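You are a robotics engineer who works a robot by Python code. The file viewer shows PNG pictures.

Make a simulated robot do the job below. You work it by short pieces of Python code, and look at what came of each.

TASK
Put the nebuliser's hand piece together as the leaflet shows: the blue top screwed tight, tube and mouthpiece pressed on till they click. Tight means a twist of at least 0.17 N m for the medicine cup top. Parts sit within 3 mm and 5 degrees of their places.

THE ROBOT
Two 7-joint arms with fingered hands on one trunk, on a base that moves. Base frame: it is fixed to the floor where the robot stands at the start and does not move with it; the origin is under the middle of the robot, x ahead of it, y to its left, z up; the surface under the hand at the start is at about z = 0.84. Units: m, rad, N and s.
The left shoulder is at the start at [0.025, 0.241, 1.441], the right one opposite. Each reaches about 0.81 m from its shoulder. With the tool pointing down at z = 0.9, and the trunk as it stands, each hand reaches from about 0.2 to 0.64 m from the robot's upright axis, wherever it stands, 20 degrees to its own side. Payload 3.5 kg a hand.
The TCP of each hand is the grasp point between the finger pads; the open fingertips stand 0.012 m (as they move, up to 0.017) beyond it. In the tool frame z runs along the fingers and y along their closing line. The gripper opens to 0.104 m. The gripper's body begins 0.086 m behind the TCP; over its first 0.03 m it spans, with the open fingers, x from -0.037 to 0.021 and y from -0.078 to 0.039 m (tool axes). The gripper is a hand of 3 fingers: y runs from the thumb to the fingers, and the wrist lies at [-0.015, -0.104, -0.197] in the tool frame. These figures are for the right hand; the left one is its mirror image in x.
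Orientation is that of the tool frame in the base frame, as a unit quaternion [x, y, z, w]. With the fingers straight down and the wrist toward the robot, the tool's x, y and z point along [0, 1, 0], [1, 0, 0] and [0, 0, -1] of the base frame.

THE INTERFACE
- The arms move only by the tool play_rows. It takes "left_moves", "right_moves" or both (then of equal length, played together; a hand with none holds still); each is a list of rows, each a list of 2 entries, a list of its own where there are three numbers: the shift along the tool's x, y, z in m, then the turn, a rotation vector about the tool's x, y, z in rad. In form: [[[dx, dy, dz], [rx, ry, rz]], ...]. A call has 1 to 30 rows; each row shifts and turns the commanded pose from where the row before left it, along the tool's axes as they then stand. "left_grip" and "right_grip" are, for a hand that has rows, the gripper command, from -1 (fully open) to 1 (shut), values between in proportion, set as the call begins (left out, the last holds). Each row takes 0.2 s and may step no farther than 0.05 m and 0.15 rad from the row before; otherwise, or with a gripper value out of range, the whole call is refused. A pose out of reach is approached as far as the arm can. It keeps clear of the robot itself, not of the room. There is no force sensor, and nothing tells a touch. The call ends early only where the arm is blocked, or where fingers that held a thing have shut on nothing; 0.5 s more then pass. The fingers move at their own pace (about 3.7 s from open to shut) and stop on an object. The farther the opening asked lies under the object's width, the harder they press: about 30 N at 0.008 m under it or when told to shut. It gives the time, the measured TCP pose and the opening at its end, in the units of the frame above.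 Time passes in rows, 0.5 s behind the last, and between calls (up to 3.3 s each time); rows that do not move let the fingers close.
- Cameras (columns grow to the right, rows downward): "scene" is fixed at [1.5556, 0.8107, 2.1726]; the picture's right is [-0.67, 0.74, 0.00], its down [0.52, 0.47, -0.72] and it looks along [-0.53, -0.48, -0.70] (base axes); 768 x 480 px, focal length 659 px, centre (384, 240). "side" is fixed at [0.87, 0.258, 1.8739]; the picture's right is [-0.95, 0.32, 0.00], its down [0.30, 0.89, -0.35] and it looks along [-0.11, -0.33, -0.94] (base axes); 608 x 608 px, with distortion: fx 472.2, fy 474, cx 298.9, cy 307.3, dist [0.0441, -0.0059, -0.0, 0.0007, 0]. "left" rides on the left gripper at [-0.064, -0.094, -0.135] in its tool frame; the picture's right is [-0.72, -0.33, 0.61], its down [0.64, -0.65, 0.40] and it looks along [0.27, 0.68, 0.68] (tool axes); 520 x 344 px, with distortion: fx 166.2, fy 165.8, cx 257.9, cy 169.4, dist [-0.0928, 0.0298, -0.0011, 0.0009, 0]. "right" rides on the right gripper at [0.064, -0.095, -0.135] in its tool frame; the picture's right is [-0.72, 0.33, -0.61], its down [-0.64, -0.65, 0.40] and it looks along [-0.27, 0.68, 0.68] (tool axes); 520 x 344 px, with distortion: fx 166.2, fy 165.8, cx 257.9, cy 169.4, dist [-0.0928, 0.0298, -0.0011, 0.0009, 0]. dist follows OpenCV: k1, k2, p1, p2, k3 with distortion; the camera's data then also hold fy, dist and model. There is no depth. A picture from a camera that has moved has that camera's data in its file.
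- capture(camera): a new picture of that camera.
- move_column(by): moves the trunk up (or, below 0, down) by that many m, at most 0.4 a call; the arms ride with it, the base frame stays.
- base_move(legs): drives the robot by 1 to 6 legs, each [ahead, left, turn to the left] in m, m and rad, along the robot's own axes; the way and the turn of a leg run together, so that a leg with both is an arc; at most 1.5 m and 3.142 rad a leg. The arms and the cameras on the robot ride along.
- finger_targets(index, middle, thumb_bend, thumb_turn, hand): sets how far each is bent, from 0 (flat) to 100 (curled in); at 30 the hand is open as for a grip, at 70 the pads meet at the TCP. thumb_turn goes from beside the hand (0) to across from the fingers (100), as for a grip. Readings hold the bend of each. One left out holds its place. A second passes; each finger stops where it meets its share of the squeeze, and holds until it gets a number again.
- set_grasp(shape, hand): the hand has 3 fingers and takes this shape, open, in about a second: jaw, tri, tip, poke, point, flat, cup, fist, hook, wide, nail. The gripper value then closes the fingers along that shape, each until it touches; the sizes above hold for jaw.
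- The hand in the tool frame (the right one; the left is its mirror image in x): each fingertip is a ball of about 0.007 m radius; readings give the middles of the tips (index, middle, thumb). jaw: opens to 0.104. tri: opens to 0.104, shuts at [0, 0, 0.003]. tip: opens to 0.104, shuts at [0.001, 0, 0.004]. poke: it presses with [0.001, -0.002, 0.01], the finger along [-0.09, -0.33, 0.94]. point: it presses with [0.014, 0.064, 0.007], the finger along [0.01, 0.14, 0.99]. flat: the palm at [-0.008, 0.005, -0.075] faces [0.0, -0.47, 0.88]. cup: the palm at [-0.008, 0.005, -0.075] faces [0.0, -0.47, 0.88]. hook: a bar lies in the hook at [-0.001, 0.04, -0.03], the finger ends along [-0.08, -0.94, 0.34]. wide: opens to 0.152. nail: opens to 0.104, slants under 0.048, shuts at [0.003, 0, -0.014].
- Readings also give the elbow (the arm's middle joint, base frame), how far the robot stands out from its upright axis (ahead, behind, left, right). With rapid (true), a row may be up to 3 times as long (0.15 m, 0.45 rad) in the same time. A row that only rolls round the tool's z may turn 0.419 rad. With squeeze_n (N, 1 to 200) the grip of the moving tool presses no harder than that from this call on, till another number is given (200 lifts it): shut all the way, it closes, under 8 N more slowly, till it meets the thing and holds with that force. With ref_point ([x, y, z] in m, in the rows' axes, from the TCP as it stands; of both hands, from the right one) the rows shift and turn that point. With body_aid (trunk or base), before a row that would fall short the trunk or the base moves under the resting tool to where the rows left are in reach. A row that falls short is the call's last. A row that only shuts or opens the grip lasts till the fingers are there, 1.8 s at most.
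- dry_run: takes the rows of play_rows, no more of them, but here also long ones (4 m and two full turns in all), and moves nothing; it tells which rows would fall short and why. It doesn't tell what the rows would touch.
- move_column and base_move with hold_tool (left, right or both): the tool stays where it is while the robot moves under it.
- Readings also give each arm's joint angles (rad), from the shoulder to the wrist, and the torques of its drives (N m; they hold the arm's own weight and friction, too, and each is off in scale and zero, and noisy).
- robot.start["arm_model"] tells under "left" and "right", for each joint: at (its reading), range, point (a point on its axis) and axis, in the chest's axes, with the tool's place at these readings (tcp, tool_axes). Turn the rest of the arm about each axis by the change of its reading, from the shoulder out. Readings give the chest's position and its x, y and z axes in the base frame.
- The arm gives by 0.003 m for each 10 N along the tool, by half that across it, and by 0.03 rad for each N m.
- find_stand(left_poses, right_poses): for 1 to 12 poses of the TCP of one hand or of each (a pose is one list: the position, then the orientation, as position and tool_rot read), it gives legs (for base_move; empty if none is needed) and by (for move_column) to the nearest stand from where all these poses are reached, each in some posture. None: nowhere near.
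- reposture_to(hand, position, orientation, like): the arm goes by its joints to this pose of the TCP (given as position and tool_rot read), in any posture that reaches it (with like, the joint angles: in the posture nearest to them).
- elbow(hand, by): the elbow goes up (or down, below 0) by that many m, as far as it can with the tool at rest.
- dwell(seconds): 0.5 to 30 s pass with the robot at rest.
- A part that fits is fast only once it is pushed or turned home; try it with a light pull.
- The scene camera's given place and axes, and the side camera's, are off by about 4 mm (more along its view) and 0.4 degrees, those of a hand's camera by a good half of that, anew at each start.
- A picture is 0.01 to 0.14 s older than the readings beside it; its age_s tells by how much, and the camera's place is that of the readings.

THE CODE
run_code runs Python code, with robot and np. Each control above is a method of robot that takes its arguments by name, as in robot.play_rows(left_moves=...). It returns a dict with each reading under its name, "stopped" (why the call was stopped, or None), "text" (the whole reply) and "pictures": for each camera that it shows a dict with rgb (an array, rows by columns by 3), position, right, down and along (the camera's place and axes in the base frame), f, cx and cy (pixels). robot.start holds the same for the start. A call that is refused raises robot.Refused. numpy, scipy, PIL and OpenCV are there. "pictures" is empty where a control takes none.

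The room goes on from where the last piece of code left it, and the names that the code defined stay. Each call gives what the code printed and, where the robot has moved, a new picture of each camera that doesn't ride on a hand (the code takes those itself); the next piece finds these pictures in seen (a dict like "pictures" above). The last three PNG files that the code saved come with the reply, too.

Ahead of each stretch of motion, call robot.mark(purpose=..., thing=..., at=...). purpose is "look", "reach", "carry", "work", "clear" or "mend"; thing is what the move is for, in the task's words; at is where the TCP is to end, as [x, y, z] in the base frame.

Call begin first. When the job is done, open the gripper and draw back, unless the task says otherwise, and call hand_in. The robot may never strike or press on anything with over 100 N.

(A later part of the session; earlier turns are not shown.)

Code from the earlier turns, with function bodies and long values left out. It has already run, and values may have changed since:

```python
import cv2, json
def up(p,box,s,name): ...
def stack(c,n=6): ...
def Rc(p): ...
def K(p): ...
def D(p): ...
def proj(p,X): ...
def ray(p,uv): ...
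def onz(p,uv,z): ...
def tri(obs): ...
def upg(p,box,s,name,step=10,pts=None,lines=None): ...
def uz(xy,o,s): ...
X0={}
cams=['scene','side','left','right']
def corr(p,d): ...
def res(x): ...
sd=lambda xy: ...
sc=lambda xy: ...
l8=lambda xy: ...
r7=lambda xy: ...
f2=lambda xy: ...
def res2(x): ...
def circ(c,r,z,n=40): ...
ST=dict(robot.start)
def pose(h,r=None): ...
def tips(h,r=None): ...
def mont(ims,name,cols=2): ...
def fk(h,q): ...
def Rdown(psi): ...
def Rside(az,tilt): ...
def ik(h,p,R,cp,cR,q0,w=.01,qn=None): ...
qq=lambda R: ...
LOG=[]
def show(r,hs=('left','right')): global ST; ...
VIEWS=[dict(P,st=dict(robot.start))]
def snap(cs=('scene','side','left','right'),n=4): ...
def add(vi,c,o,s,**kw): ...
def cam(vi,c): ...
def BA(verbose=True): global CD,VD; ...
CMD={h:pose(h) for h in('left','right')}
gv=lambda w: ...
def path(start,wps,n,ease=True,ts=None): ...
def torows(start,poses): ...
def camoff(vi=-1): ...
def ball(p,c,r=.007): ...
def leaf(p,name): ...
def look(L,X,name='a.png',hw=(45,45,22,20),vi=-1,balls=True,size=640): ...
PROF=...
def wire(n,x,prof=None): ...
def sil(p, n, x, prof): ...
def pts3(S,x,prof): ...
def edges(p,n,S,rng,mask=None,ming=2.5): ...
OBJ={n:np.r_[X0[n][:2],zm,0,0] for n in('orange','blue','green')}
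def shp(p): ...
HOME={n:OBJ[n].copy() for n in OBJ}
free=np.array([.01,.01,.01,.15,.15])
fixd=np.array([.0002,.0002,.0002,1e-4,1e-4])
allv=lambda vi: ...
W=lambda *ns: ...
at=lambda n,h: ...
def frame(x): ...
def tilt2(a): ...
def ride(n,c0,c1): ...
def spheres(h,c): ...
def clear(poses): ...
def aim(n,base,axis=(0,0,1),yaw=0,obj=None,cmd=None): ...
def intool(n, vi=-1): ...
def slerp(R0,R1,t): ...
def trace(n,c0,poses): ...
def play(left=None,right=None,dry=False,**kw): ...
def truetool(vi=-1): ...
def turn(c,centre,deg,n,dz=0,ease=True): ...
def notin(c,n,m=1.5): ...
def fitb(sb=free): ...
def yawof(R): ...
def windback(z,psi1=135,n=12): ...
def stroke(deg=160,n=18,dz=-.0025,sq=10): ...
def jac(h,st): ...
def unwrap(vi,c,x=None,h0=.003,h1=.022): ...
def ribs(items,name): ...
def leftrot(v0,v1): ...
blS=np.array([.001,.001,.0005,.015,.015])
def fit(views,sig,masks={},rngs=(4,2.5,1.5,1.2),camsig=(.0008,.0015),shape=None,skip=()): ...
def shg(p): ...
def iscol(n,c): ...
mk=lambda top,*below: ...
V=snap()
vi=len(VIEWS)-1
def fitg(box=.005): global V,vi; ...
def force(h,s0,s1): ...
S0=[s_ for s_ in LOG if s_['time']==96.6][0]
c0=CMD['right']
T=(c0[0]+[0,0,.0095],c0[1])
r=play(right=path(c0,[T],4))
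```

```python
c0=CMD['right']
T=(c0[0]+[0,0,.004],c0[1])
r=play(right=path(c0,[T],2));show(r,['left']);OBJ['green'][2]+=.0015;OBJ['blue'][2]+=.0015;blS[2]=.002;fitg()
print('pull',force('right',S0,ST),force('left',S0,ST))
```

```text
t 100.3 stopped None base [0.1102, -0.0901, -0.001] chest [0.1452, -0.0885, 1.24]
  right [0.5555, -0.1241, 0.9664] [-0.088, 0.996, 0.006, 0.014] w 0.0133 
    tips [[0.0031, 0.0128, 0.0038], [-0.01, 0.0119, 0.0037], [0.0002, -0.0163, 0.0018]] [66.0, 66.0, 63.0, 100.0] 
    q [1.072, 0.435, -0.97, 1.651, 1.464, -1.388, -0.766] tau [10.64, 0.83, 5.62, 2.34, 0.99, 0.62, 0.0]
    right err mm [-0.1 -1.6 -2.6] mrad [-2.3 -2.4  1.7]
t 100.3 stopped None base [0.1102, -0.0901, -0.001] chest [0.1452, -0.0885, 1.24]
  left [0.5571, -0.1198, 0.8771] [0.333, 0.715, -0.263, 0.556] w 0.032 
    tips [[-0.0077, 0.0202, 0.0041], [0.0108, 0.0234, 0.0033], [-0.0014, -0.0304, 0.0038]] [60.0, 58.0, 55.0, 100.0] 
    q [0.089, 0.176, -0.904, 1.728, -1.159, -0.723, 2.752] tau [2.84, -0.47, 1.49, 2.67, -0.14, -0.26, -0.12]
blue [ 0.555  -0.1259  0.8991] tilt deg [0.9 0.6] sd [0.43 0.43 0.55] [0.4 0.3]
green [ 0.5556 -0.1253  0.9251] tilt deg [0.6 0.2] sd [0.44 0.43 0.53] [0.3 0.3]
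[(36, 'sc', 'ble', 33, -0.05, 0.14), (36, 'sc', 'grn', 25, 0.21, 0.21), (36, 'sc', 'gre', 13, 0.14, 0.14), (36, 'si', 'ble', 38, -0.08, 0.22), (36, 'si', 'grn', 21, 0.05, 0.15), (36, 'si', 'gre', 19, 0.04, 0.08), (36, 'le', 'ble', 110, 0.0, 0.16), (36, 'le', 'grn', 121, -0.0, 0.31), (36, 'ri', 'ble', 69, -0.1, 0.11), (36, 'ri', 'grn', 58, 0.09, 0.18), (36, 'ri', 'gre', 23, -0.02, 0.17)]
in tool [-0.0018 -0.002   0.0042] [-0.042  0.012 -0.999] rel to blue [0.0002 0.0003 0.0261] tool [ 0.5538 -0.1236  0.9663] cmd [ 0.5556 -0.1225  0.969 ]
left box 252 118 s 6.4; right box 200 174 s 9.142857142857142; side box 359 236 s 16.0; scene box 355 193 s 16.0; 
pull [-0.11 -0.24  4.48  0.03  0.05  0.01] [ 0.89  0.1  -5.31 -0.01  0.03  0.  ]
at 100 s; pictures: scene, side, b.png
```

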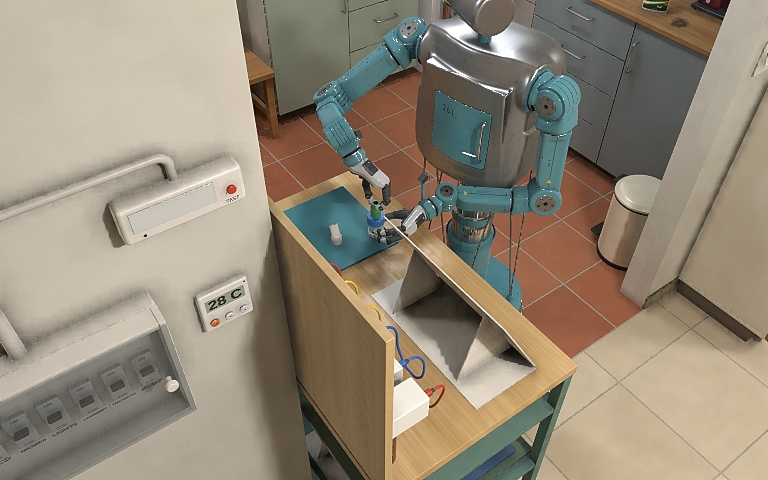

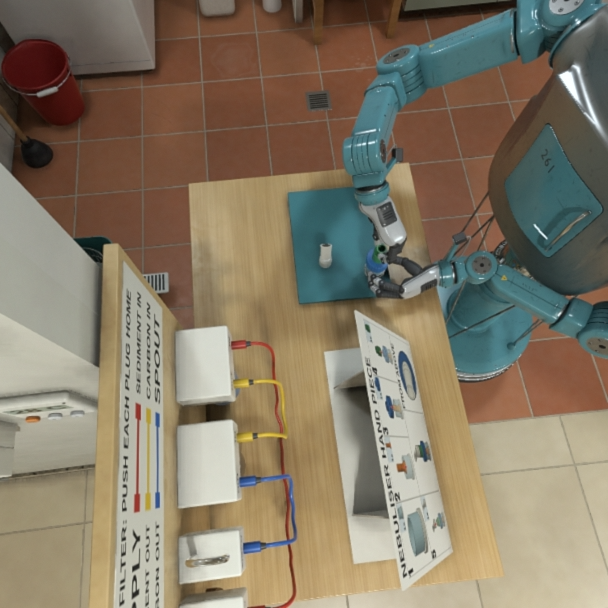

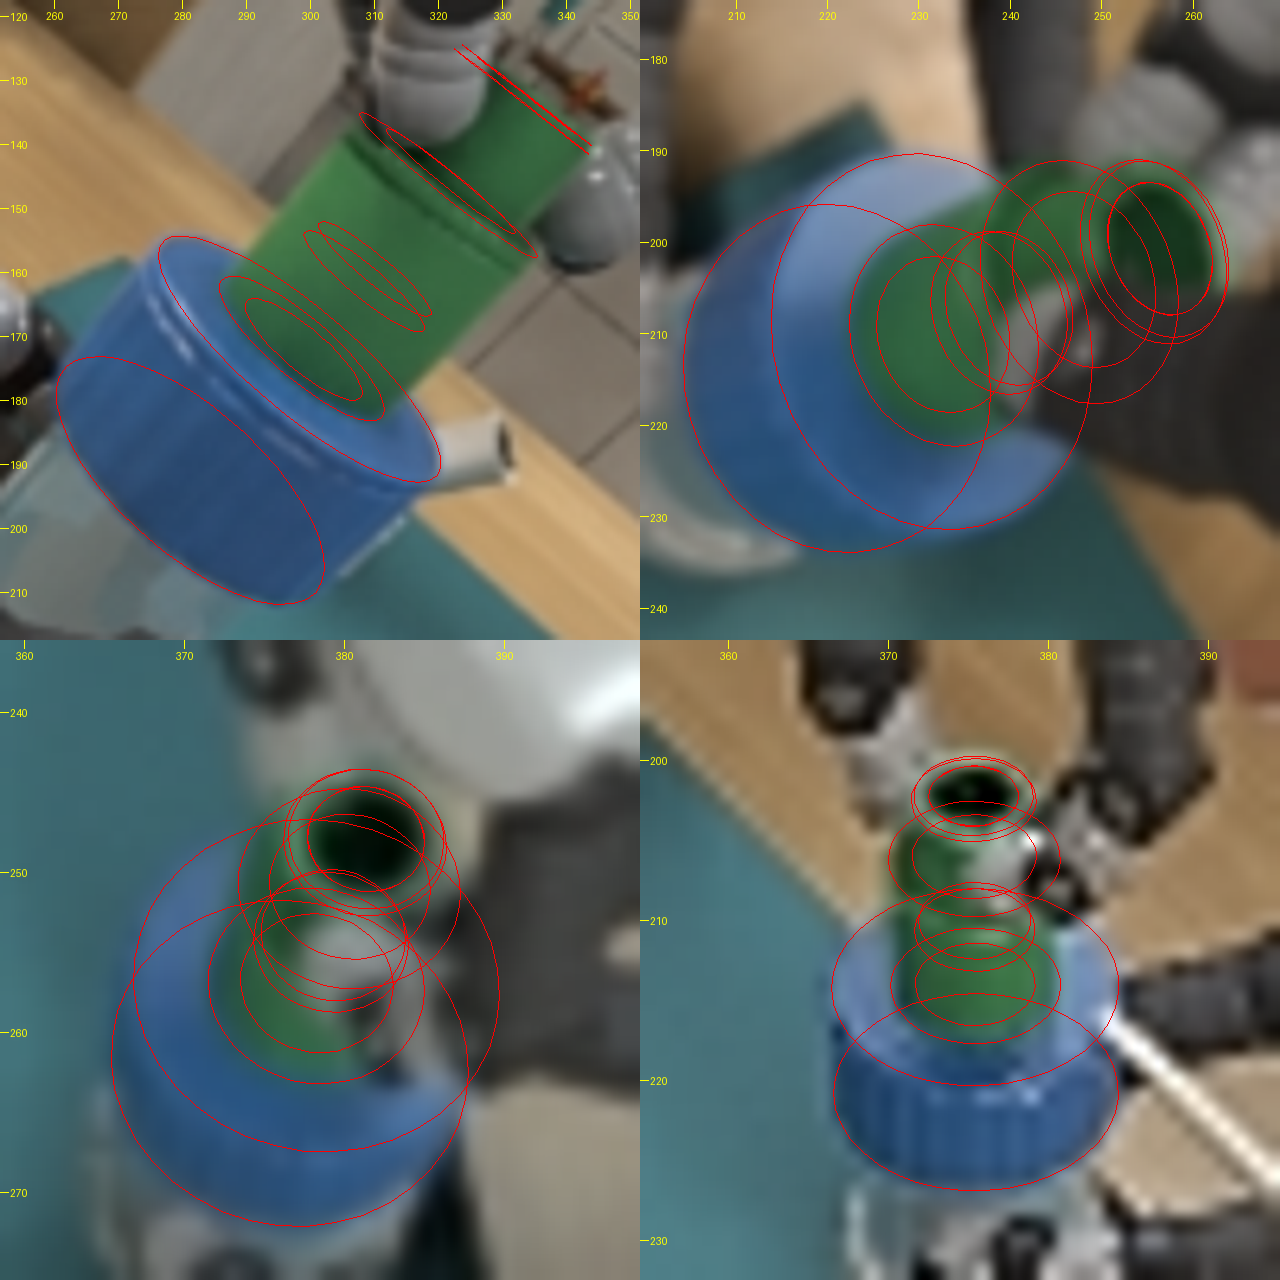

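```python
def rings(prof): return np.array([[0,0,q[1],q[0],0,0,0,q[0],0] if len(q)==2 else q for q in prof],float)
def sil(p,n,x,prof):
    F=frame(x);th=np.linspace(0,2*np.pi,72,endpoint=False);G=rings(prof)
    C=[proj(p,x[:3]+(g[:3]+np.outer(np.cos(th),g[3:6])+np.outer(np.sin(th),g[6:]))@F.T) for g in G]
    H=[];out=[]
    for i in range(len(prof)-1):
        pts=np.r_[C[i],C[i+1]].astype(np.float32);idx=cv2.convexHull(pts,returnPoints=False).ravel();H.append((pts,idx))
    for i,(pts,idx) in enumerate(H):
        cen=pts.mean(0);acc=0
        for a,b in zip(idx,np.roll(idx,-1)):
            d=pts[b]-pts[a];l=np.linalg.norm(d)
            if l<1e-6:continue
            nn=np.array([d[1],-d[0]])/l
            if nn@(pts[a]-cen)<0:nn=-nn
            while acc<l:
                t=acc/l;acc+=1.2;q=pts[a]+t*d
                if any(j!=i and cv2.pointPolygonTest(H[j][0][H[j][1]],(float(q[0]),float(q[1])),True)>(0.02 if j>i else -0.02) for j in range(len(H))):continue
                out.append((i+a//72,th[a%72],i+b//72,th[b%72],t,q[0],q[1],nn[0],nn[1]))
            acc-=l
    return np.array(out)
def pts3(S,x,prof):
    G=rings(prof);F=frame(x)
    def e(i,t): g=G[i.astype(int)];return g[:,:3]+np.cos(t)[:,None]*g[:,3:6]+np.sin(t)[:,None]*g[:,6:]
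    return x[:3]+(e(S[:,0],S[:,1])*(1-S[:,4:5])+e(S[:,2],S[:,3])*S[:,4:5])@F.T
def wire(n,x,prof=None):
    F=frame(x);th=np.linspace(0,2*np.pi,40)
    return [x[:3]+(g[:3]+np.outer(np.cos(th),g[3:6])+np.outer(np.sin(th),g[6:]))@F.T for g in rings(prof or PROF[n])]
def shm(p):
    yaw,r,h,r2,h2,s0,hs,s1,h1,a,b,lip=p
    d=np.array([np.cos(yaw),np.sin(yaw),0]);u=np.array([-d[1],d[0],0]);c0=d*s0+[0,0,hs];c1=d*s1+[0,0,h1]
    ax=(c1-c0)/np.linalg.norm(c1-c0);v=np.cross(ax,u)
    return {'mouth':[(r,0),(r,h),(r2,h2),np.r_[c0,a*u,b*v],np.r_[c1-.003*ax,a*u,b*v],np.r_[c1-.002*ax,(a+lip)*u,(b+lip)*v],np.r_[c1,(a+lip)*u,(b+lip)*v]]}
b0,_=tri([(cam(2,'left'),uz((462,330),(280,70),8)),(cam(2,'right'),uz((198,350),(110,20),5)),(cam(3,'right'),uz((806,448),(60,40),4.5))]);print(b0)
OBJ['mouth']=np.r_[b0[:2],.852,0,0];dd=X0['mouth']-b0
PM=np.array([np.arctan2(dd[1],dd[0]),.0145,.021,.012,.027,.001,.027,np.hypot(*dd[:2]),.053,.012,.0075,.0008]);print(PM)
PROF.update(shm(PM))
sv=OBJ['green'].copy();OBJ['green']=HOME['green'].copy();svb=OBJ['blue'].copy();OBJ['blue']=HOME['blue'].copy()
fit([(0,'side'),(0,'scene'),(2,'left'),(2,'right'),(3,'left'),(3,'right'),(5,'right'),(16,'right'),(7,'right'),(7,'left')],{'mouth':np.array([.003,.003,.0003,1e-4,1e-4]),'green':fixd},rngs=(3,2,1.5,1.2),shape=(PM,np.r_[.2,np.full(10,.002),.0005],shm))
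OBJ['green']=sv;OBJ['blue']=svb
ims=[]
for v in [(2,'left'),(2,'right'),(3,'right'),(16,'right'),(7,'right'),(7,'left')]:
    p=cam(*v);u,w=proj(p,at('mouth',.028))[0].round().astype(int);ims.append(upg(p,(int(u-28),int(w-28),int(u+28),int(w+28)),8,None,lines=W('mouth')))
mont(ims,'a.png',3)
```

```text
[ 0.65668054 -0.18258373  0.85435853]
[-1.87634203e+00  1.45000000e-02  2.10000000e-02  1.20000000e-02
  2.70000000e-02  1.00000000e-03  2.70000000e-02  1.85661861e-02
  5.30000000e-02  1.20000000e-02  7.50000000e-03  8.00000000e-04]
mouth [ 0.6565 -0.1831  0.8523] tilt deg [ 0. -0.] sd [0.23 0.2  0.21] [0. 0.]
green [ 0.6865 -0.1196  0.8519] tilt deg [-0.  0.] sd [0.18 0.17 0.16] [0. 0.]
[(0, 'si', 'moh', 49, 0.1, 0.12), (0, 'si', 'grn', 36, -0.06, 0.25), (0, 'si', 'gre', 18, 0.24, 0.24), (0, 'sc', 'moh', 44, 0.11, 0.15), (0, 'sc', 'grn', 31, 0.05, 0.15), (0, 'sc', 'gre', 13, 0.15, 0.15), (2, 'le', 'moh', 70, 0.11, 0.11), (2, 'le', 'grn', 44, 0.09, 0.19), (2, 'le', 'gre', 18, 0.2, 0.2), (2, 'ri', 'moh', 79, -0.01, 0.07), (2, 'ri', 'grn', 66, 0.18, 0.18), (2, 'ri', 'gre', 24, 0.24, 0.24), (3, 'le', 'moh', 54, -0.02, 0.17), (3, 'le', 'grn', 60, 0.19, 0.19), (3, 'ri', 'moh', 69, -0.11, 0.13), (3, 'ri', 'grn', 52, 0.21, 0.23), (3, 'ri', 'gre', 7, 0.26, 0.26), (5, 'ri', 'moh', 77, -0.08, 0.12), (5, 'ri', 'grn', 58, 0.31, 0.31), (16, 'ri', 'moh', 90, 0.01, 0.1), (16, 'ri', 'grn', 72, 0.28, 0.3), (7, 'ri', 'moh', 50, -0.04, 0.07), (7, 'le', 'moh', 48, 0.17, 0.25), (7, 'le', 'grn', 50, 0.15, 0.15)]
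shape [-1.86067e+03  1.47100e+01  2.11200e+01  1.11600e+01  2.77000e+01
  1.68000e+00  2.74600e+01  1.85500e+01  5.28300e+01  1.23500e+01
  7.71000e+00  1.18000e+00] [10.1   0.08  0.51  0.59  0.71  0.81  1.11  0.17  0.23  0.18  0.13  0.14]
at 100 s; pictures: a.png
```

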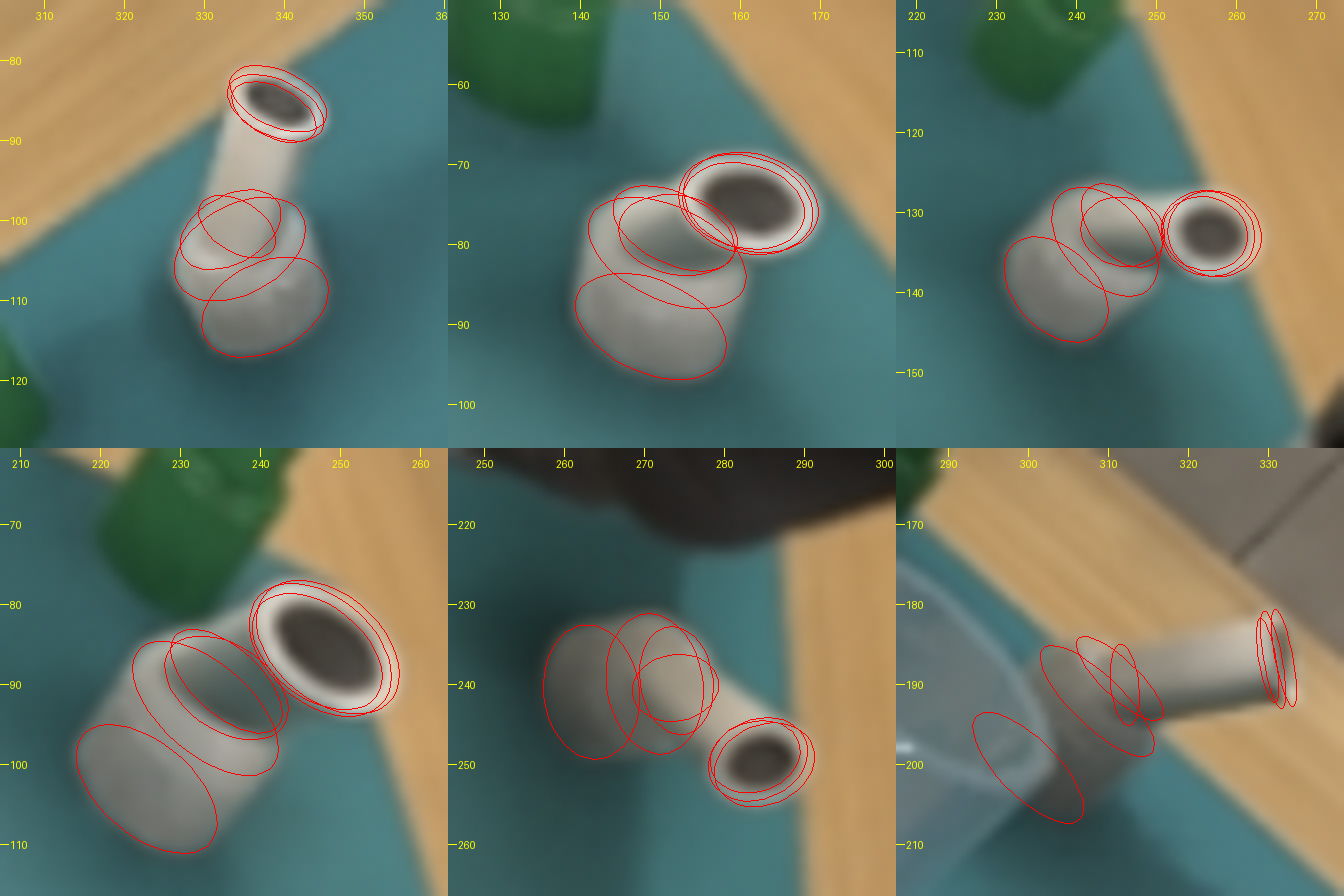

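```python
PM=np.array([-1.86067,.01471,.02112,.01116,.0277,.00168,.02746,.01855,.05283,.01235,.00771,.0010]);PROF.update(shm(PM))
PROF.update(shg([.0147,.0299,.01076,.0445,.0076]))
c0=CMD['right']
r=play(right=path(c0,[(c0[0]+[0,0,-.008],c0[1])],2),quiet=True)
c0=CMD['right'];robot.mark(purpose='clear',thing='green tube',at=[.556,-.123,.99])
r=play(right=[c0]*2+path(c0,[(c0[0]+[.001,-.001,.028],Rdown(96))],4),right_grip=gv(.046))
RM=Rdown(-5);GM=np.r_[OBJ['mouth'][:2],.8695]-RM@np.array([-.001,-.001,0])+[-.0005,.0015,0]
if not r['stopped']:
    c0=CMD['right']
    pr=path(c0,[(np.array([.625,-.16,.985]),Rdown(45)),(GM+[0,0,.06],Rdown(-2)),(GM,RM)],20,ts=np.array([0,.4,.78,1]))
    print(min(clear(pr)),np.linalg.norm(np.array(torows(c0,pr)),axis=2).max(0))
    tw=[np.array([.5547,-.1247,z]) for z in(.93,.945,.957)]
    print('to tower',[round(min(np.linalg.norm(a-b)-ra-.015 for a,ra in spheres('right',c) for b in tw),3) for c in pr])
    d=play(right=pr,dry=True)
```

```text
t 100.9 stopped None base [0.1102, -0.0901, -0.001] chest [0.1451, -0.0885, 1.24]
    right err mm [-0.1 -0.9  1.7] mrad [ 2.1 -6.1  1.7]
t 103.7 stopped None base [0.1102, -0.0901, -0.001] chest [0.1452, -0.0885, 1.24]
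  right [0.5554, -0.1276, 0.99] [-0.051, 0.999, 0.0, 0.001] w 0.047 
    tips [[0.0061, 0.0302, 0.0039], [-0.0111, 0.0308, 0.0037], [-0.0006, -0.0308, 0.0033]] [52.0, 52.0, 51.0, 100.0] 
    q [1.108, 0.44, -0.951, 1.679, 1.466, -1.419, -0.648] tau [9.29, 0.08, 4.11, 1.67, 0.46, 0.57, -0.1]
    right err mm [-1.2 -4.1  1. ] mrad [ 0.1 -2.  -2.7]
0.087 [0.01326695 0.18037   ]
to tower [np.float64(0.034), np.float64(0.037), np.float64(0.04), np.float64(0.044), np.float64(0.049), np.float64(0.053), np.float64(0.057), np.float64(0.06), np.float64(0.061), np.float64(0.061), np.float64(0.06), np.float64(0.06), np.float64(0.06), np.float64(0.058), np.float64(0.055), np.float64(0.054), np.float64(0.048), np.float64(0.037), np.float64(0.028), np.float64(0.021)]
right_moves max step [0.013 0.18 ]
every row is in reach
right fingertips at the last pose, as now bent (base frame): [[0.687, -0.179, 0.866], [0.685, -0.196, 0.866], [0.625, -0.179, 0.867]]
at 104 s; pictures: scene, side
```

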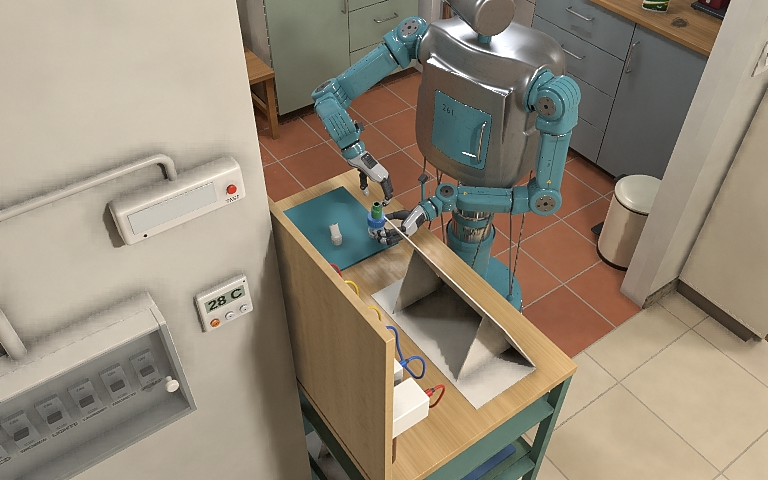

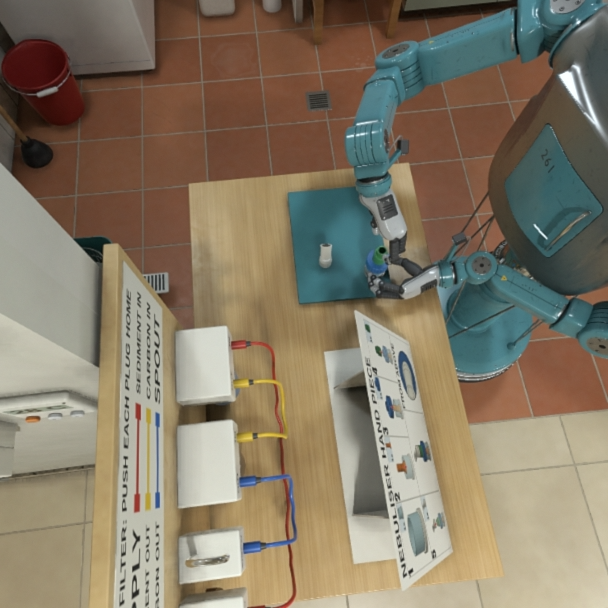

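```python
pr=path(c0,[(np.array([.625,-.16,.985]),Rdown(45)),(GM+[0,0,.06],Rdown(4)),(GM,RM)],21,ts=np.array([0,.4,.76,1]))
print(np.linalg.norm(np.array(torows(c0,pr)),axis=2).max(0))
robot.mark(purpose='reach',thing='mouthpiece',at=GM.round(4).tolist())
r=play(right=pr)
V=snap();vi=len(VIEWS)-1
OBJ['blue']=np.array([.5546,-.1251,.8957,0,0]);OBJ['green']=np.array([.5548,-.1248,.9218,0,0])
fit(allv(vi),{'blue':blS,'green':blS,'mouth':fixd},rngs=(3,2,1.5,1.2),masks=mk('green','blue'),skip=[('right','blue'),('right','green')])
print(intool('mouth'),truetool()[0]);p,R=pose('right');print('by reading',R.T@(OBJ['mouth'][:3]-p))
look(W('mouth'),at('mouth',.02),'b.png',(40,42,22,22))
```

```text
[0.01354183 0.146887  ]
t 108.3 stopped None base [0.1102, -0.0901, -0.001] chest [0.1451, -0.0885, 1.2403]
  right [0.6562, -0.1804, 0.8699] [0.736, 0.676, -0.001, 0.0] w 0.0469 
    tips [[0.0061, 0.0302, 0.0039], [-0.0111, 0.0308, 0.0037], [-0.0006, -0.0308, 0.0033]] [52.0, 52.0, 51.0, 100.0] 
    q [0.867, 0.34, -1.026, 1.602, 0.257, -1.422, 1.056] tau [8.74, -0.15, 3.61, 2.68, -0.6, 0.49, -0.05]
    right err mm [-0.9  0.3  0.4] mrad [-1.4  1.5  2.3]
blue [ 0.5541 -0.1249  0.8953] tilt deg [1.  0.6] sd [0.35 0.33 0.47] [0.4 0.4]
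green [ 0.5549 -0.1243  0.9212] tilt deg [-0.7  0.7] sd [0.37 0.32 0.46] [0.5 0.3]
mouth [ 0.6564 -0.1832  0.8523] tilt deg [ 0. -0.] sd [0.18 0.18 0.19] [0. 0.]
[(37, 'sc', 'ble', 28, -0.04, 0.08), (37, 'sc', 'grn', 31, -0.15, 0.23), (37, 'sc', 'gre', 13, 0.14, 0.14), (37, 'sc', 'moh', 37, -0.05, 0.13), (37, 'si', 'ble', 44, -0.11, 0.23), (37, 'si', 'grn', 37, 0.04, 0.14), (37, 'si', 'gre', 7, 0.04, 0.14), (37, 'si', 'moh', 38, 0.05, 0.14), (37, 'le', 'ble', 114, -0.01, 0.29), (37, 'le', 'grn', 145, -0.03, 0.17), (37, 'le', 'moh', 3, 0.02, 0.2), (37, 'ri', 'moh', 36, -0.0, 0.19)]
(array([-0.00110485,  0.00039488,  0.01851683]), array([-7.57077735e-04, -1.40739382e-03, -9.99998723e-01])) [ 0.65614559 -0.18205003  0.87085145]
by reading [-0.0027413   0.00047943  0.0175685 ]
left box 269 152 s 8.0; right box 214 157 s 7.619047619047619; side box 303 236 s 14.545454545454545; scene box 314 214 s 14.545454545454545;
at 108 s; pictures: scene, side, b.png
```

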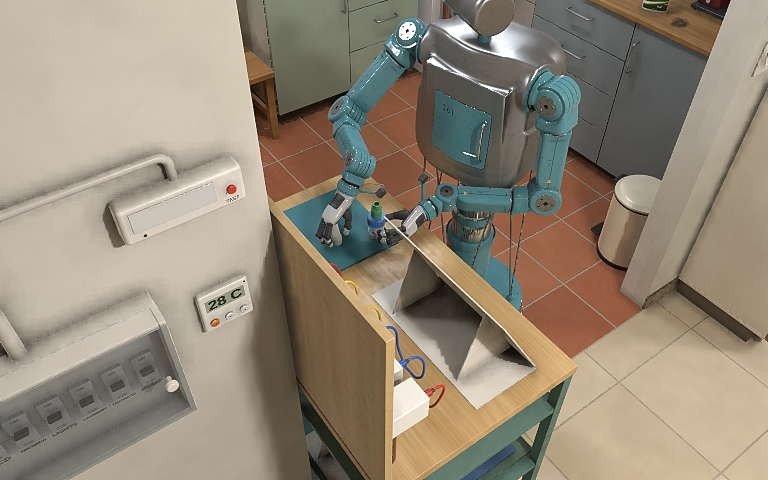

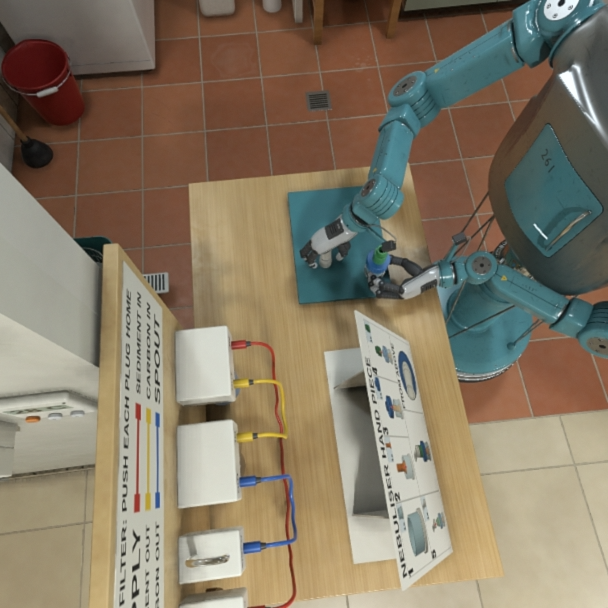

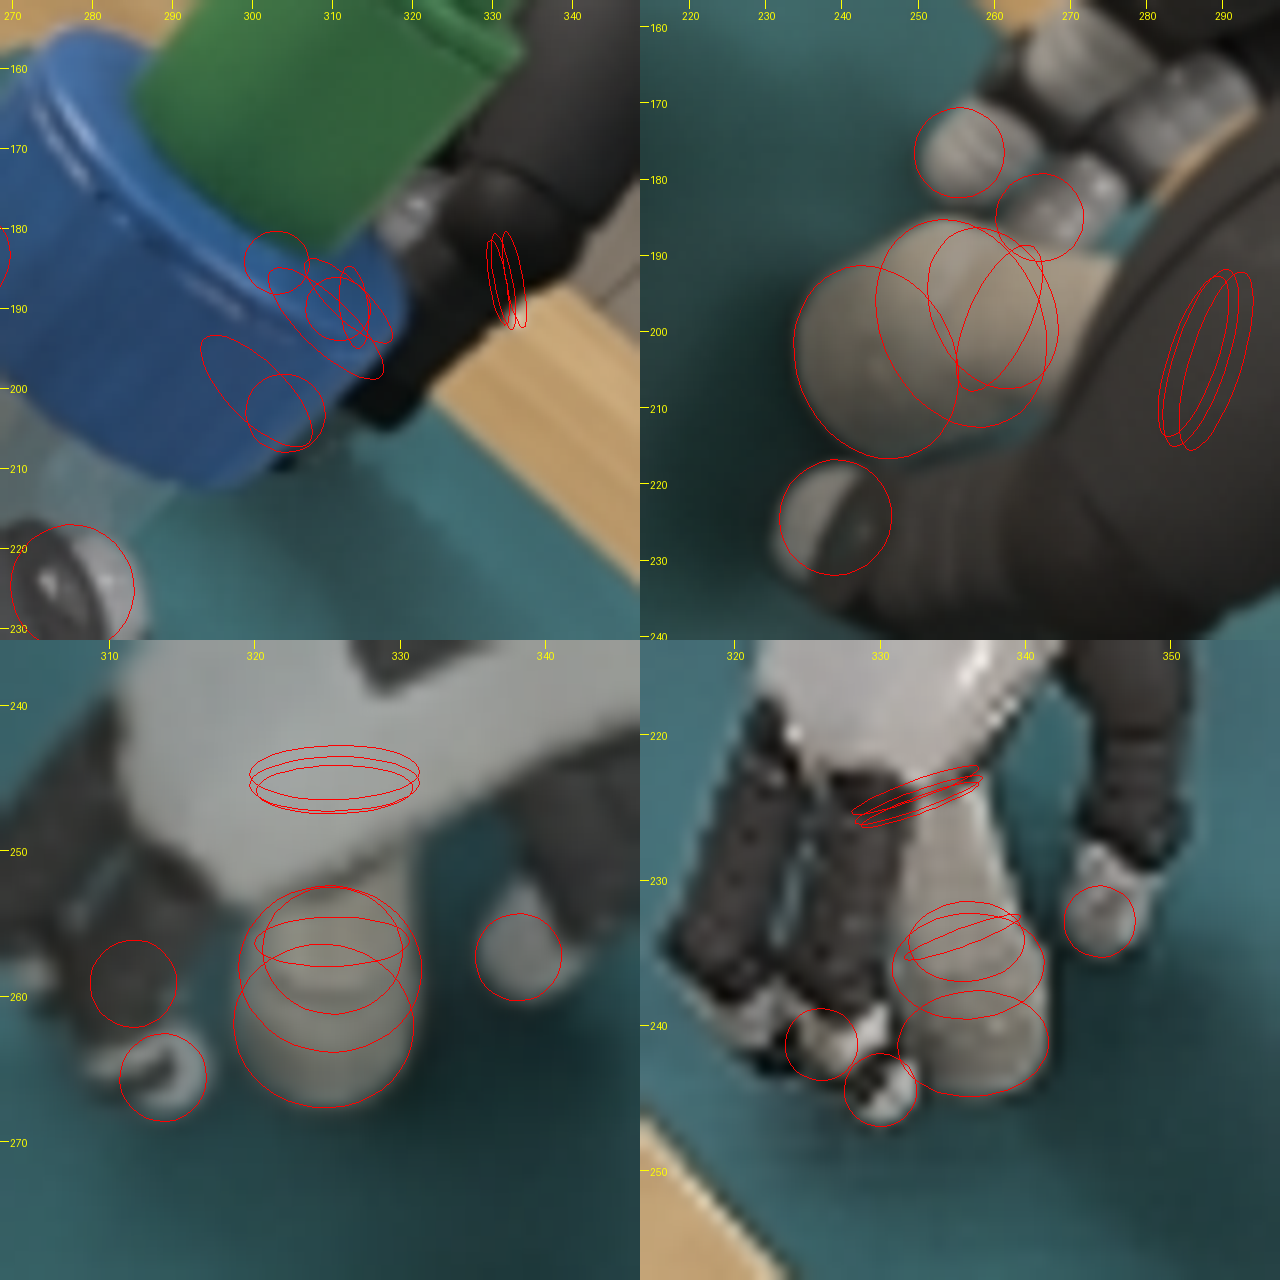

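```python
c0=CMD['right'];G2=(c0[0]+RM@np.array([-.0005,.0013,0]),RM)
r=play(right=[G2]*5,right_grip=1,squeeze_n=14)
V=snap();vi=len(VIEWS)-1
_ic2=iscol
def iscol(n,c):
    if n=='mouth':
        r_,g_,b_=c;return min(c)>55 and r_>=b_*1.0 and r_<1.35*b_ and r_>.93*g_
    return _ic2(n,c)
def shy(p):
    PM[0]=p[0];return shm(PM)
fit(allv(vi),{'blue':blS*.3,'green':blS*.3,'mouth':np.array([.003,.003,.001,.05,.05])},rngs=(3,2,1.5,1.2),masks=mk('green','blue'),skip=[('right','blue'),('right','green'),('left','mouth')],shape=(PM[:1].copy(),[.05],shy))
b,a=intool('mouth');print((b+.014*a).round(4),a.round(3))
look(W('mouth'),at('mouth',.02),'b.png',(40,42,22,22),size=500)
```

```text
t 109.8 stopped None base [0.1102, -0.0901, -0.001] chest [0.1451, -0.0885, 1.2403]
  right [0.6563, -0.1832, 0.8701] [0.736, 0.676, -0.001, 0.0] w 0.0192 
    tips [[0.0063, 0.0164, 0.0043], [-0.0115, 0.0156, 0.0039], [-0.0008, -0.0209, 0.0034]] [63.0, 64.0, 61.0, 100.0] 
    q [0.869, 0.342, -1.026, 1.6, 0.258, -1.421, 1.054] tau [8.77, -0.06, 3.64, 2.74, -0.55, 0.43, -0.06]
    right err mm [-2.  -1.9  0.6] mrad [-1.4  1.5  2.3]
blue [ 0.5541 -0.1249  0.8954] tilt deg [1.1 0.6] sd [0.23 0.21 0.36] [0.2 0.2]
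green [ 0.5549 -0.1243  0.9213] tilt deg [-0.7  0.7] sd [0.23 0.21 0.35] [0.2 0.2]
mouth [ 0.6546 -0.1848  0.8527] tilt deg [-0.   2.7] sd [0.49 0.52 0.63] [1.  0.7]
[(38, 'sc', 'ble', 29, 0.04, 0.07), (38, 'sc', 'grn', 30, -0.15, 0.17), (38, 'sc', 'gre', 13, 0.13, 0.13), (38, 'sc', 'moh', 42, -0.02, 0.15), (38, 'si', 'ble', 44, -0.09, 0.23), (38, 'si', 'grn', 38, 0.04, 0.14), (38, 'si', 'gre', 6, -0.01, 0.05), (38, 'si', 'moh', 35, -0.04, 0.26), (38, 'le', 'ble', 113, 0.01, 0.23), (38, 'le', 'grn', 145, -0.07, 0.2), (38, 'ri', 'moh', 59, -0.0, 0.09)]
shape [-1859.34] [34.99]
[-0.0011 -0.0031  0.003 ] [ 0.047 -0.004 -0.999]
left box 269 153 s 6.25; right box 213 159 s 5.9523809523809526; side box 304 236 s 11.363636363636363; scene box 314 214 s 11.363636363636363;
at 110 s; pictures: scene, side, b.png
```

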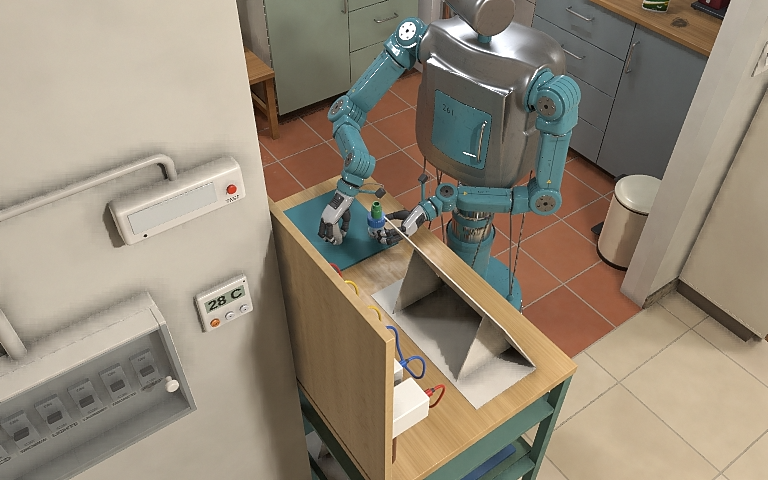

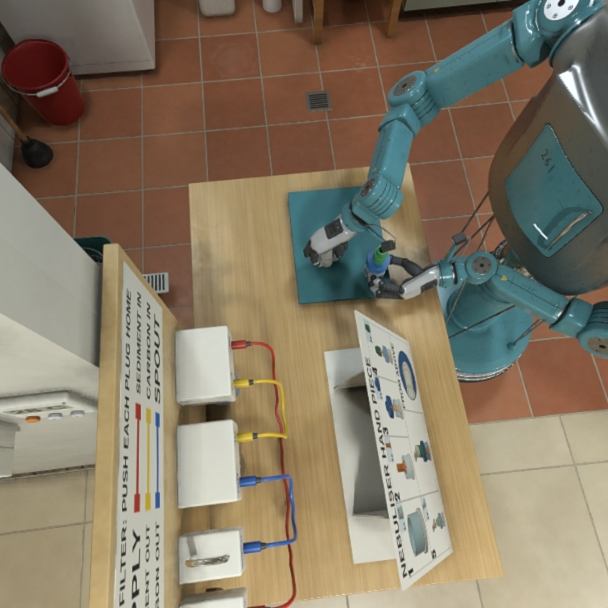

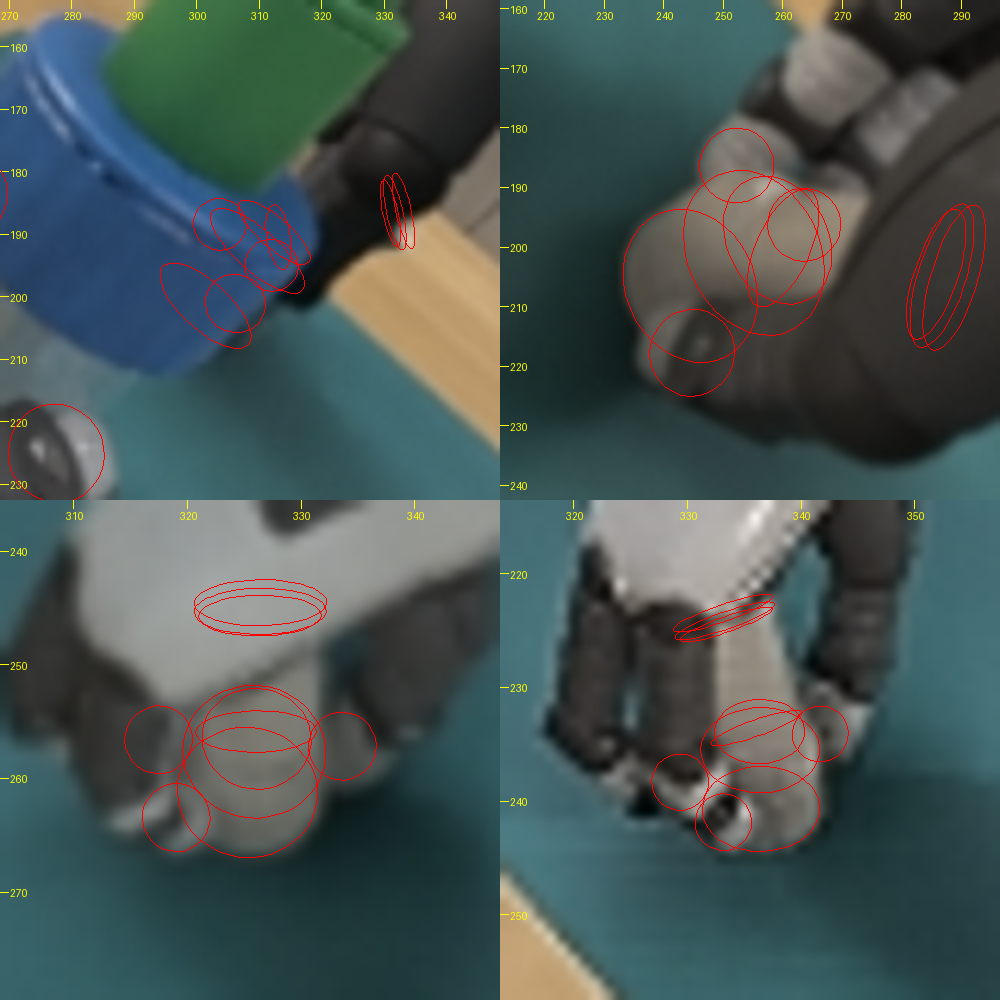

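```python
OBJ['mouth'][3:]*=.5;OBJ['mouth'][1]+=.0004
c0=CMD['right'];sp=at('green',.0445);print(sp)
T=aim('mouth',np.r_[sp[:2]+[.001,.0005],.973],yaw=100)
pr=path(c0,[(c0[0]+[-.005,.003,.07],slerp(c0[1],T[1],.25)),(np.array([.595,-.148,T[0][2]+.007]),slerp(c0[1],T[1],.76)),T],20,ts=np.array([0,.3,.76,1]))
print(trace('mouth',c0,pr),min(clear(pr)),np.linalg.norm(np.array(torows(c0,pr)),axis=2).max(0))
ct=[round(min(np.linalg.norm(a-b)-ra-.015 for a,ra in spheres('right',c) for b in tw),3) for c in pr];print('to tower',min(ct))
d=play(right=pr,dry=True)
def fitm(box=.005,sg=free,rngs=(4,2.5,1.5,1.2)):
    global V,vi
    V=snap();vi=len(VIEWS)-1
    ms={}
    for c in cams:
        f1,f2=notin(c,'mouth',2.5),notin(c,'green',2.5)
        ms[(c,'green')]=f1;ms[(c,'blue')]=(lambda f1,f2:lambda u,v:f1(u,v) and f2(u,v))(f1,f2)
    fit(allv(vi),{'blue':blS,'green':blS,'mouth':sg},rngs=rngs,masks=ms,shape=(PM[:1].copy(),[.05],shy))
    b,a=intool('mouth');print('in tool',(b+.014*a).round(4),a.round(3),'neck',at('green',.0445).round(4),'rel to green',(frame(OBJ['green']).T@(OBJ['mouth'][:3]-OBJ['green'][:3])).round(4),'green-blue',(frame(OBJ['blue']).T@(OBJ['green'][:3]-OBJ['blue'][:3])).round(4),'tool',truetool()[0].round(4),'cmd',CMD['right'][0].round(4))
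    look(W('green','mouth'),at('mouth',box),'b.png',(60,40,22,22),balls=False)
if 'every row' in d['text'] and min(ct)>.015:
    robot.mark(purpose='carry',thing='mouthpiece',at=[float(T[0][0]),float(T[0][1]),.968])
    r=play(right=pr);ride('mouth',c0,CMD['right']);PM[0]+=np.radians(100);PROF.update(shm(PM))
    fitm()
```

```text
[ 0.55431396 -0.12375612  0.96574368]
[[0.654, -0.17, 0.858], [0.653, -0.17, 0.867], [0.654, -0.17, 0.877], [0.653, -0.17, 0.889], [0.651, -0.169, 0.901], [0.649, -0.169, 0.912], [0.649, -0.168, 0.923], [0.644, -0.167, 0.934], [0.637, -0.164, 0.945], [0.63, -0.16, 0.956], [0.619, -0.156, 0.966], [0.609, -0.151, 0.973], [0.598, -0.146, 0.978], [0.588, -0.142, 0.98], [0.58, -0.136, 0.98], [0.571, -0.131, 0.979], [0.562, -0.126, 0.978], [0.554, -0.121, 0.977], [0.548, -0.118, 0.975], [0.553, -0.109, 0.973]] 0.091 [0.0143856  0.13444449]
to tower 0.026
right_moves max step [0.014 0.134]
every row is in reach
right fingertips at the last pose, as now bent (base frame): [[0.544, -0.106, 0.987], [0.561, -0.106, 0.986], [0.553, -0.142, 0.988]]
t 114.2 stopped None base [0.1102, -0.0901, -0.001] chest [0.1452, -0.0877, 1.2417]
  right [0.5525, -0.1211, 0.9886] [-0.041, 0.999, -0.002, -0.012] w 0.0174 
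    tips [[0.0056, 0.0146, 0.0036], [-0.0115, 0.0156, 0.0039], [-0.0008, -0.0209, 0.0034]] [63.0, 64.0, 61.0, 100.0] 
    q [1.127, 0.438, -0.983, 1.677, 1.48, -1.403, -0.604] tau [9.69, 0.28, 4.43, 1.82, 0.58, 0.45, -0.01]
    right err mm [ 0.4 -1.  -1.3] mrad [-0.9  0.9 -5.2]
blue [ 0.5549 -0.1248  0.8959] tilt deg [0.3 0.9] sd [0.41 0.4  0.54] [0.4 0.3]
green [ 0.5553 -0.1242  0.9221] tilt deg [-1.3  1.5] sd [0.41 0.4  0.52] [0.4 0.3]
mouth [ 0.5522 -0.1249  0.9735] tilt deg [1.2 0.9] sd [0.4  0.4  0.52] [0.3 0.3]
[(39, 'sc', 'ble', 30, 0.03, 0.16), (39, 'sc', 'grn', 27, -0.07, 0.08), (39, 'sc', 'moh', 39, 0.14, 0.17), (39, 'si', 'ble', 41, -0.05, 0.16), (39, 'si', 'grn', 18, 0.04, 0.14), (39, 'si', 'moh', 30, 0.13, 0.18), (39, 'le', 'ble', 111, -0.01, 0.11), (39, 'le', 'grn', 143, 0.0, 0.2), (39, 'le', 'moh', 180, 0.02, 0.22), (39, 'ri', 'ble', 72, -0.2, 0.27), (39, 'ri', 'grn', 33, 0.01, 0.09), (39, 'ri', 'moh', 54, -0.03, 0.08)]
shape [-140.01] [11.14]
in tool [-0.0013 -0.0032  0.0027] [-0.001  0.012 -1.   ] neck [ 0.5543 -0.123   0.9666] rel to green [-0.002  -0.0021  0.0514] green-blue [0.0003 0.0002 0.0262] tool [ 0.551  -0.1216  0.9902] cmd [ 0.5521 -0.1201  0.9899]
left box 285 62 s 5.333333333333333; right box 207 165 s 8.0; side box 362 224 s 14.545454545454545; scene box 354 177 s 14.545454545454545;
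at 114 s; pictures: scene, side, b.png
```

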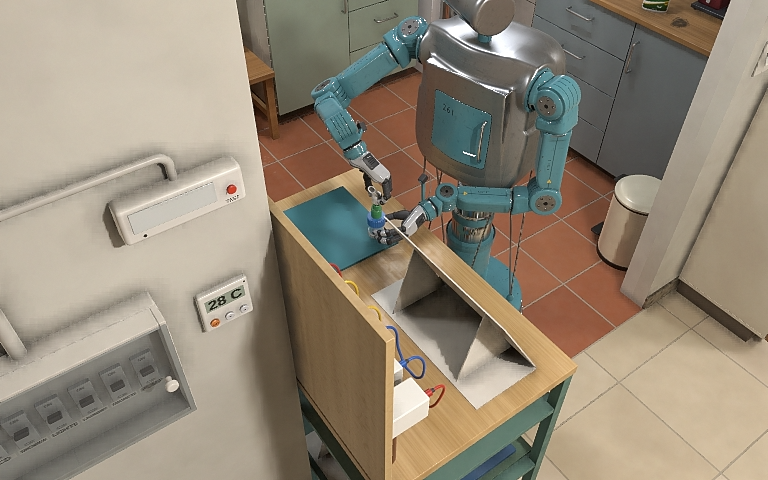

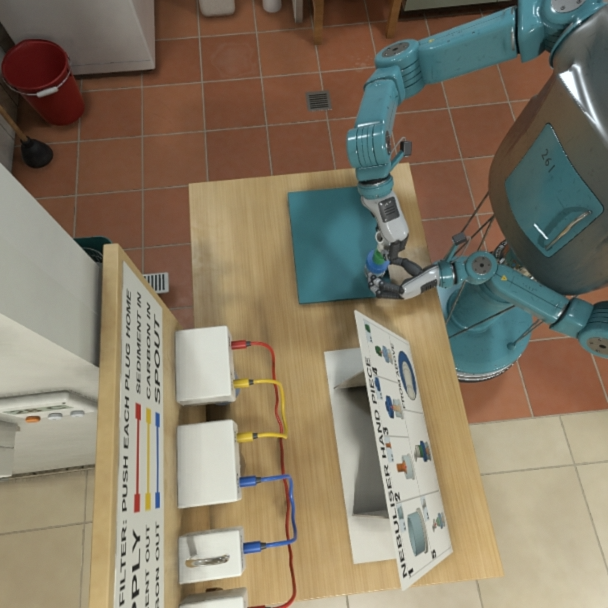

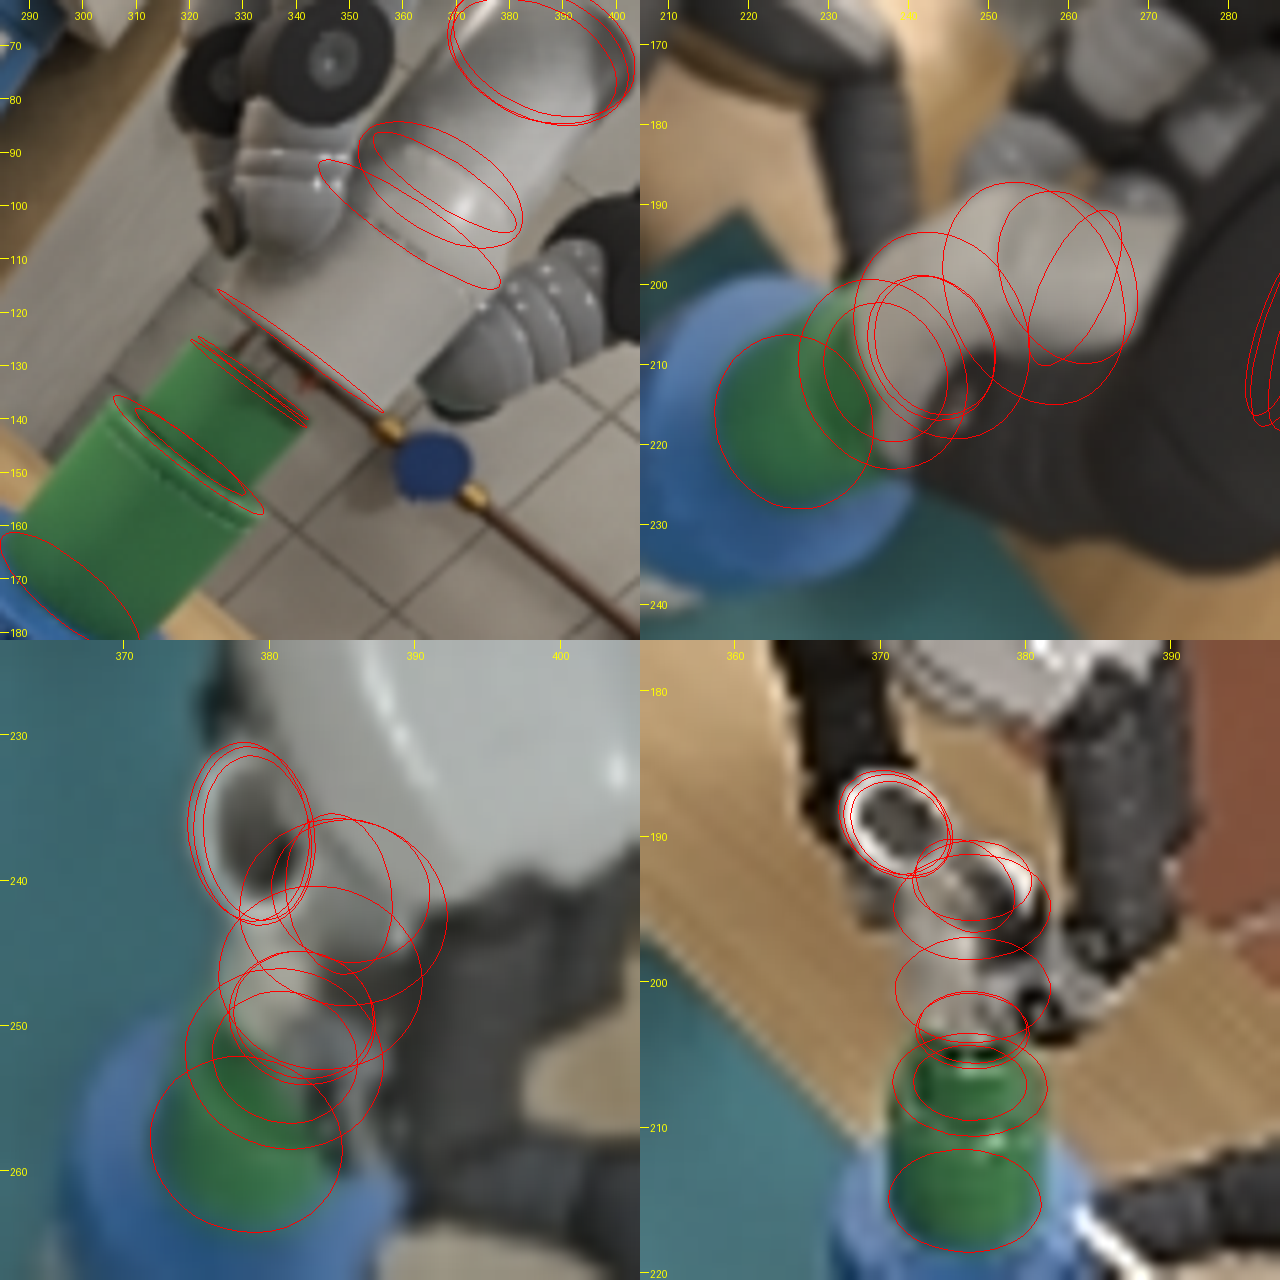

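```python
c0=CMD['right'];AX=np.array([0,np.tan(np.radians(1.0)),1])
T=aim('mouth',[.5546,-.1232,.9685],axis=AX)
r=play(right=path(c0,[T],3),right_grip=1,squeeze_n=26);ride('mouth',c0,CMD['right']);fitm(rngs=(3,2,1.5,1.2))
S0=dict(ST)
```

```text
t 115.1 stopped None base [0.1102, -0.0901, -0.001] chest [0.1451, -0.0878, 1.2417]
  right [0.5526, -0.1198, 0.9846] [-0.043, 0.999, -0.003, 0.002] w 0.0155 
    tips [[0.0022, 0.0149, 0.0045], [-0.0106, 0.0128, 0.0041], [0.0019, -0.0198, 0.0033]] [63.0, 65.0, 61.0, 100.0] 
    q [1.115, 0.443, -0.99, 1.693, 1.454, -1.382, -0.611] tau [9.1, 1.48, 4.38, 1.99, 0.34, 0.66, -0.08]
    right err mm [-1.5 -1.5 -0.3] mrad [-0.7 -5.4 -1.5]
blue [ 0.555  -0.1248  0.8959] tilt deg [0.5 1.1] sd [0.41 0.4  0.54] [0.4 0.3]
green [ 0.5555 -0.1241  0.9223] tilt deg [-1.6  1.8] sd [0.41 0.4  0.53] [0.5 0.3]
mouth [ 0.5545 -0.1245  0.9681] tilt deg [-1.1  1. ] sd [0.41 0.41 0.52] [0.3 0.4]
[(40, 'sc', 'ble', 26, -0.02, 0.12), (40, 'sc', 'grn', 24, -0.1, 0.15), (40, 'sc', 'moh', 38, -0.03, 0.19), (40, 'si', 'ble', 41, -0.03, 0.16), (40, 'si', 'grn', 18, 0.04, 0.1), (40, 'si', 'moh', 25, 0.13, 0.25), (40, 'le', 'ble', 112, 0.01, 0.11), (40, 'le', 'grn', 128, 0.01, 0.2), (40, 'le', 'moh', 135, -0.1, 0.32), (40, 'ri', 'ble', 74, -0.08, 0.11), (40, 'ri', 'grn', 41, 0.01, 0.11), (40, 'ri', 'moh', 49, 0.09, 0.28)]
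shape [-156.9] [18.36]
in tool [-0.0019 -0.004   0.0031] [ 0.012  0.014 -1.   ] neck [ 0.5543 -0.1227  0.9668] rel to green [ 0.0002 -0.0018  0.0457] green-blue [0.0003 0.0001 0.0264] tool [ 0.552  -0.1204  0.9851] cmd [ 0.5541 -0.1183  0.9849]
left box 279 66 s 5.333333333333333; right box 207 166 s 8.0; side box 361 225 s 14.545454545454545; scene box 354 179 s 14.545454545454545;
at 115 s; pictures: scene, side, b.png
```

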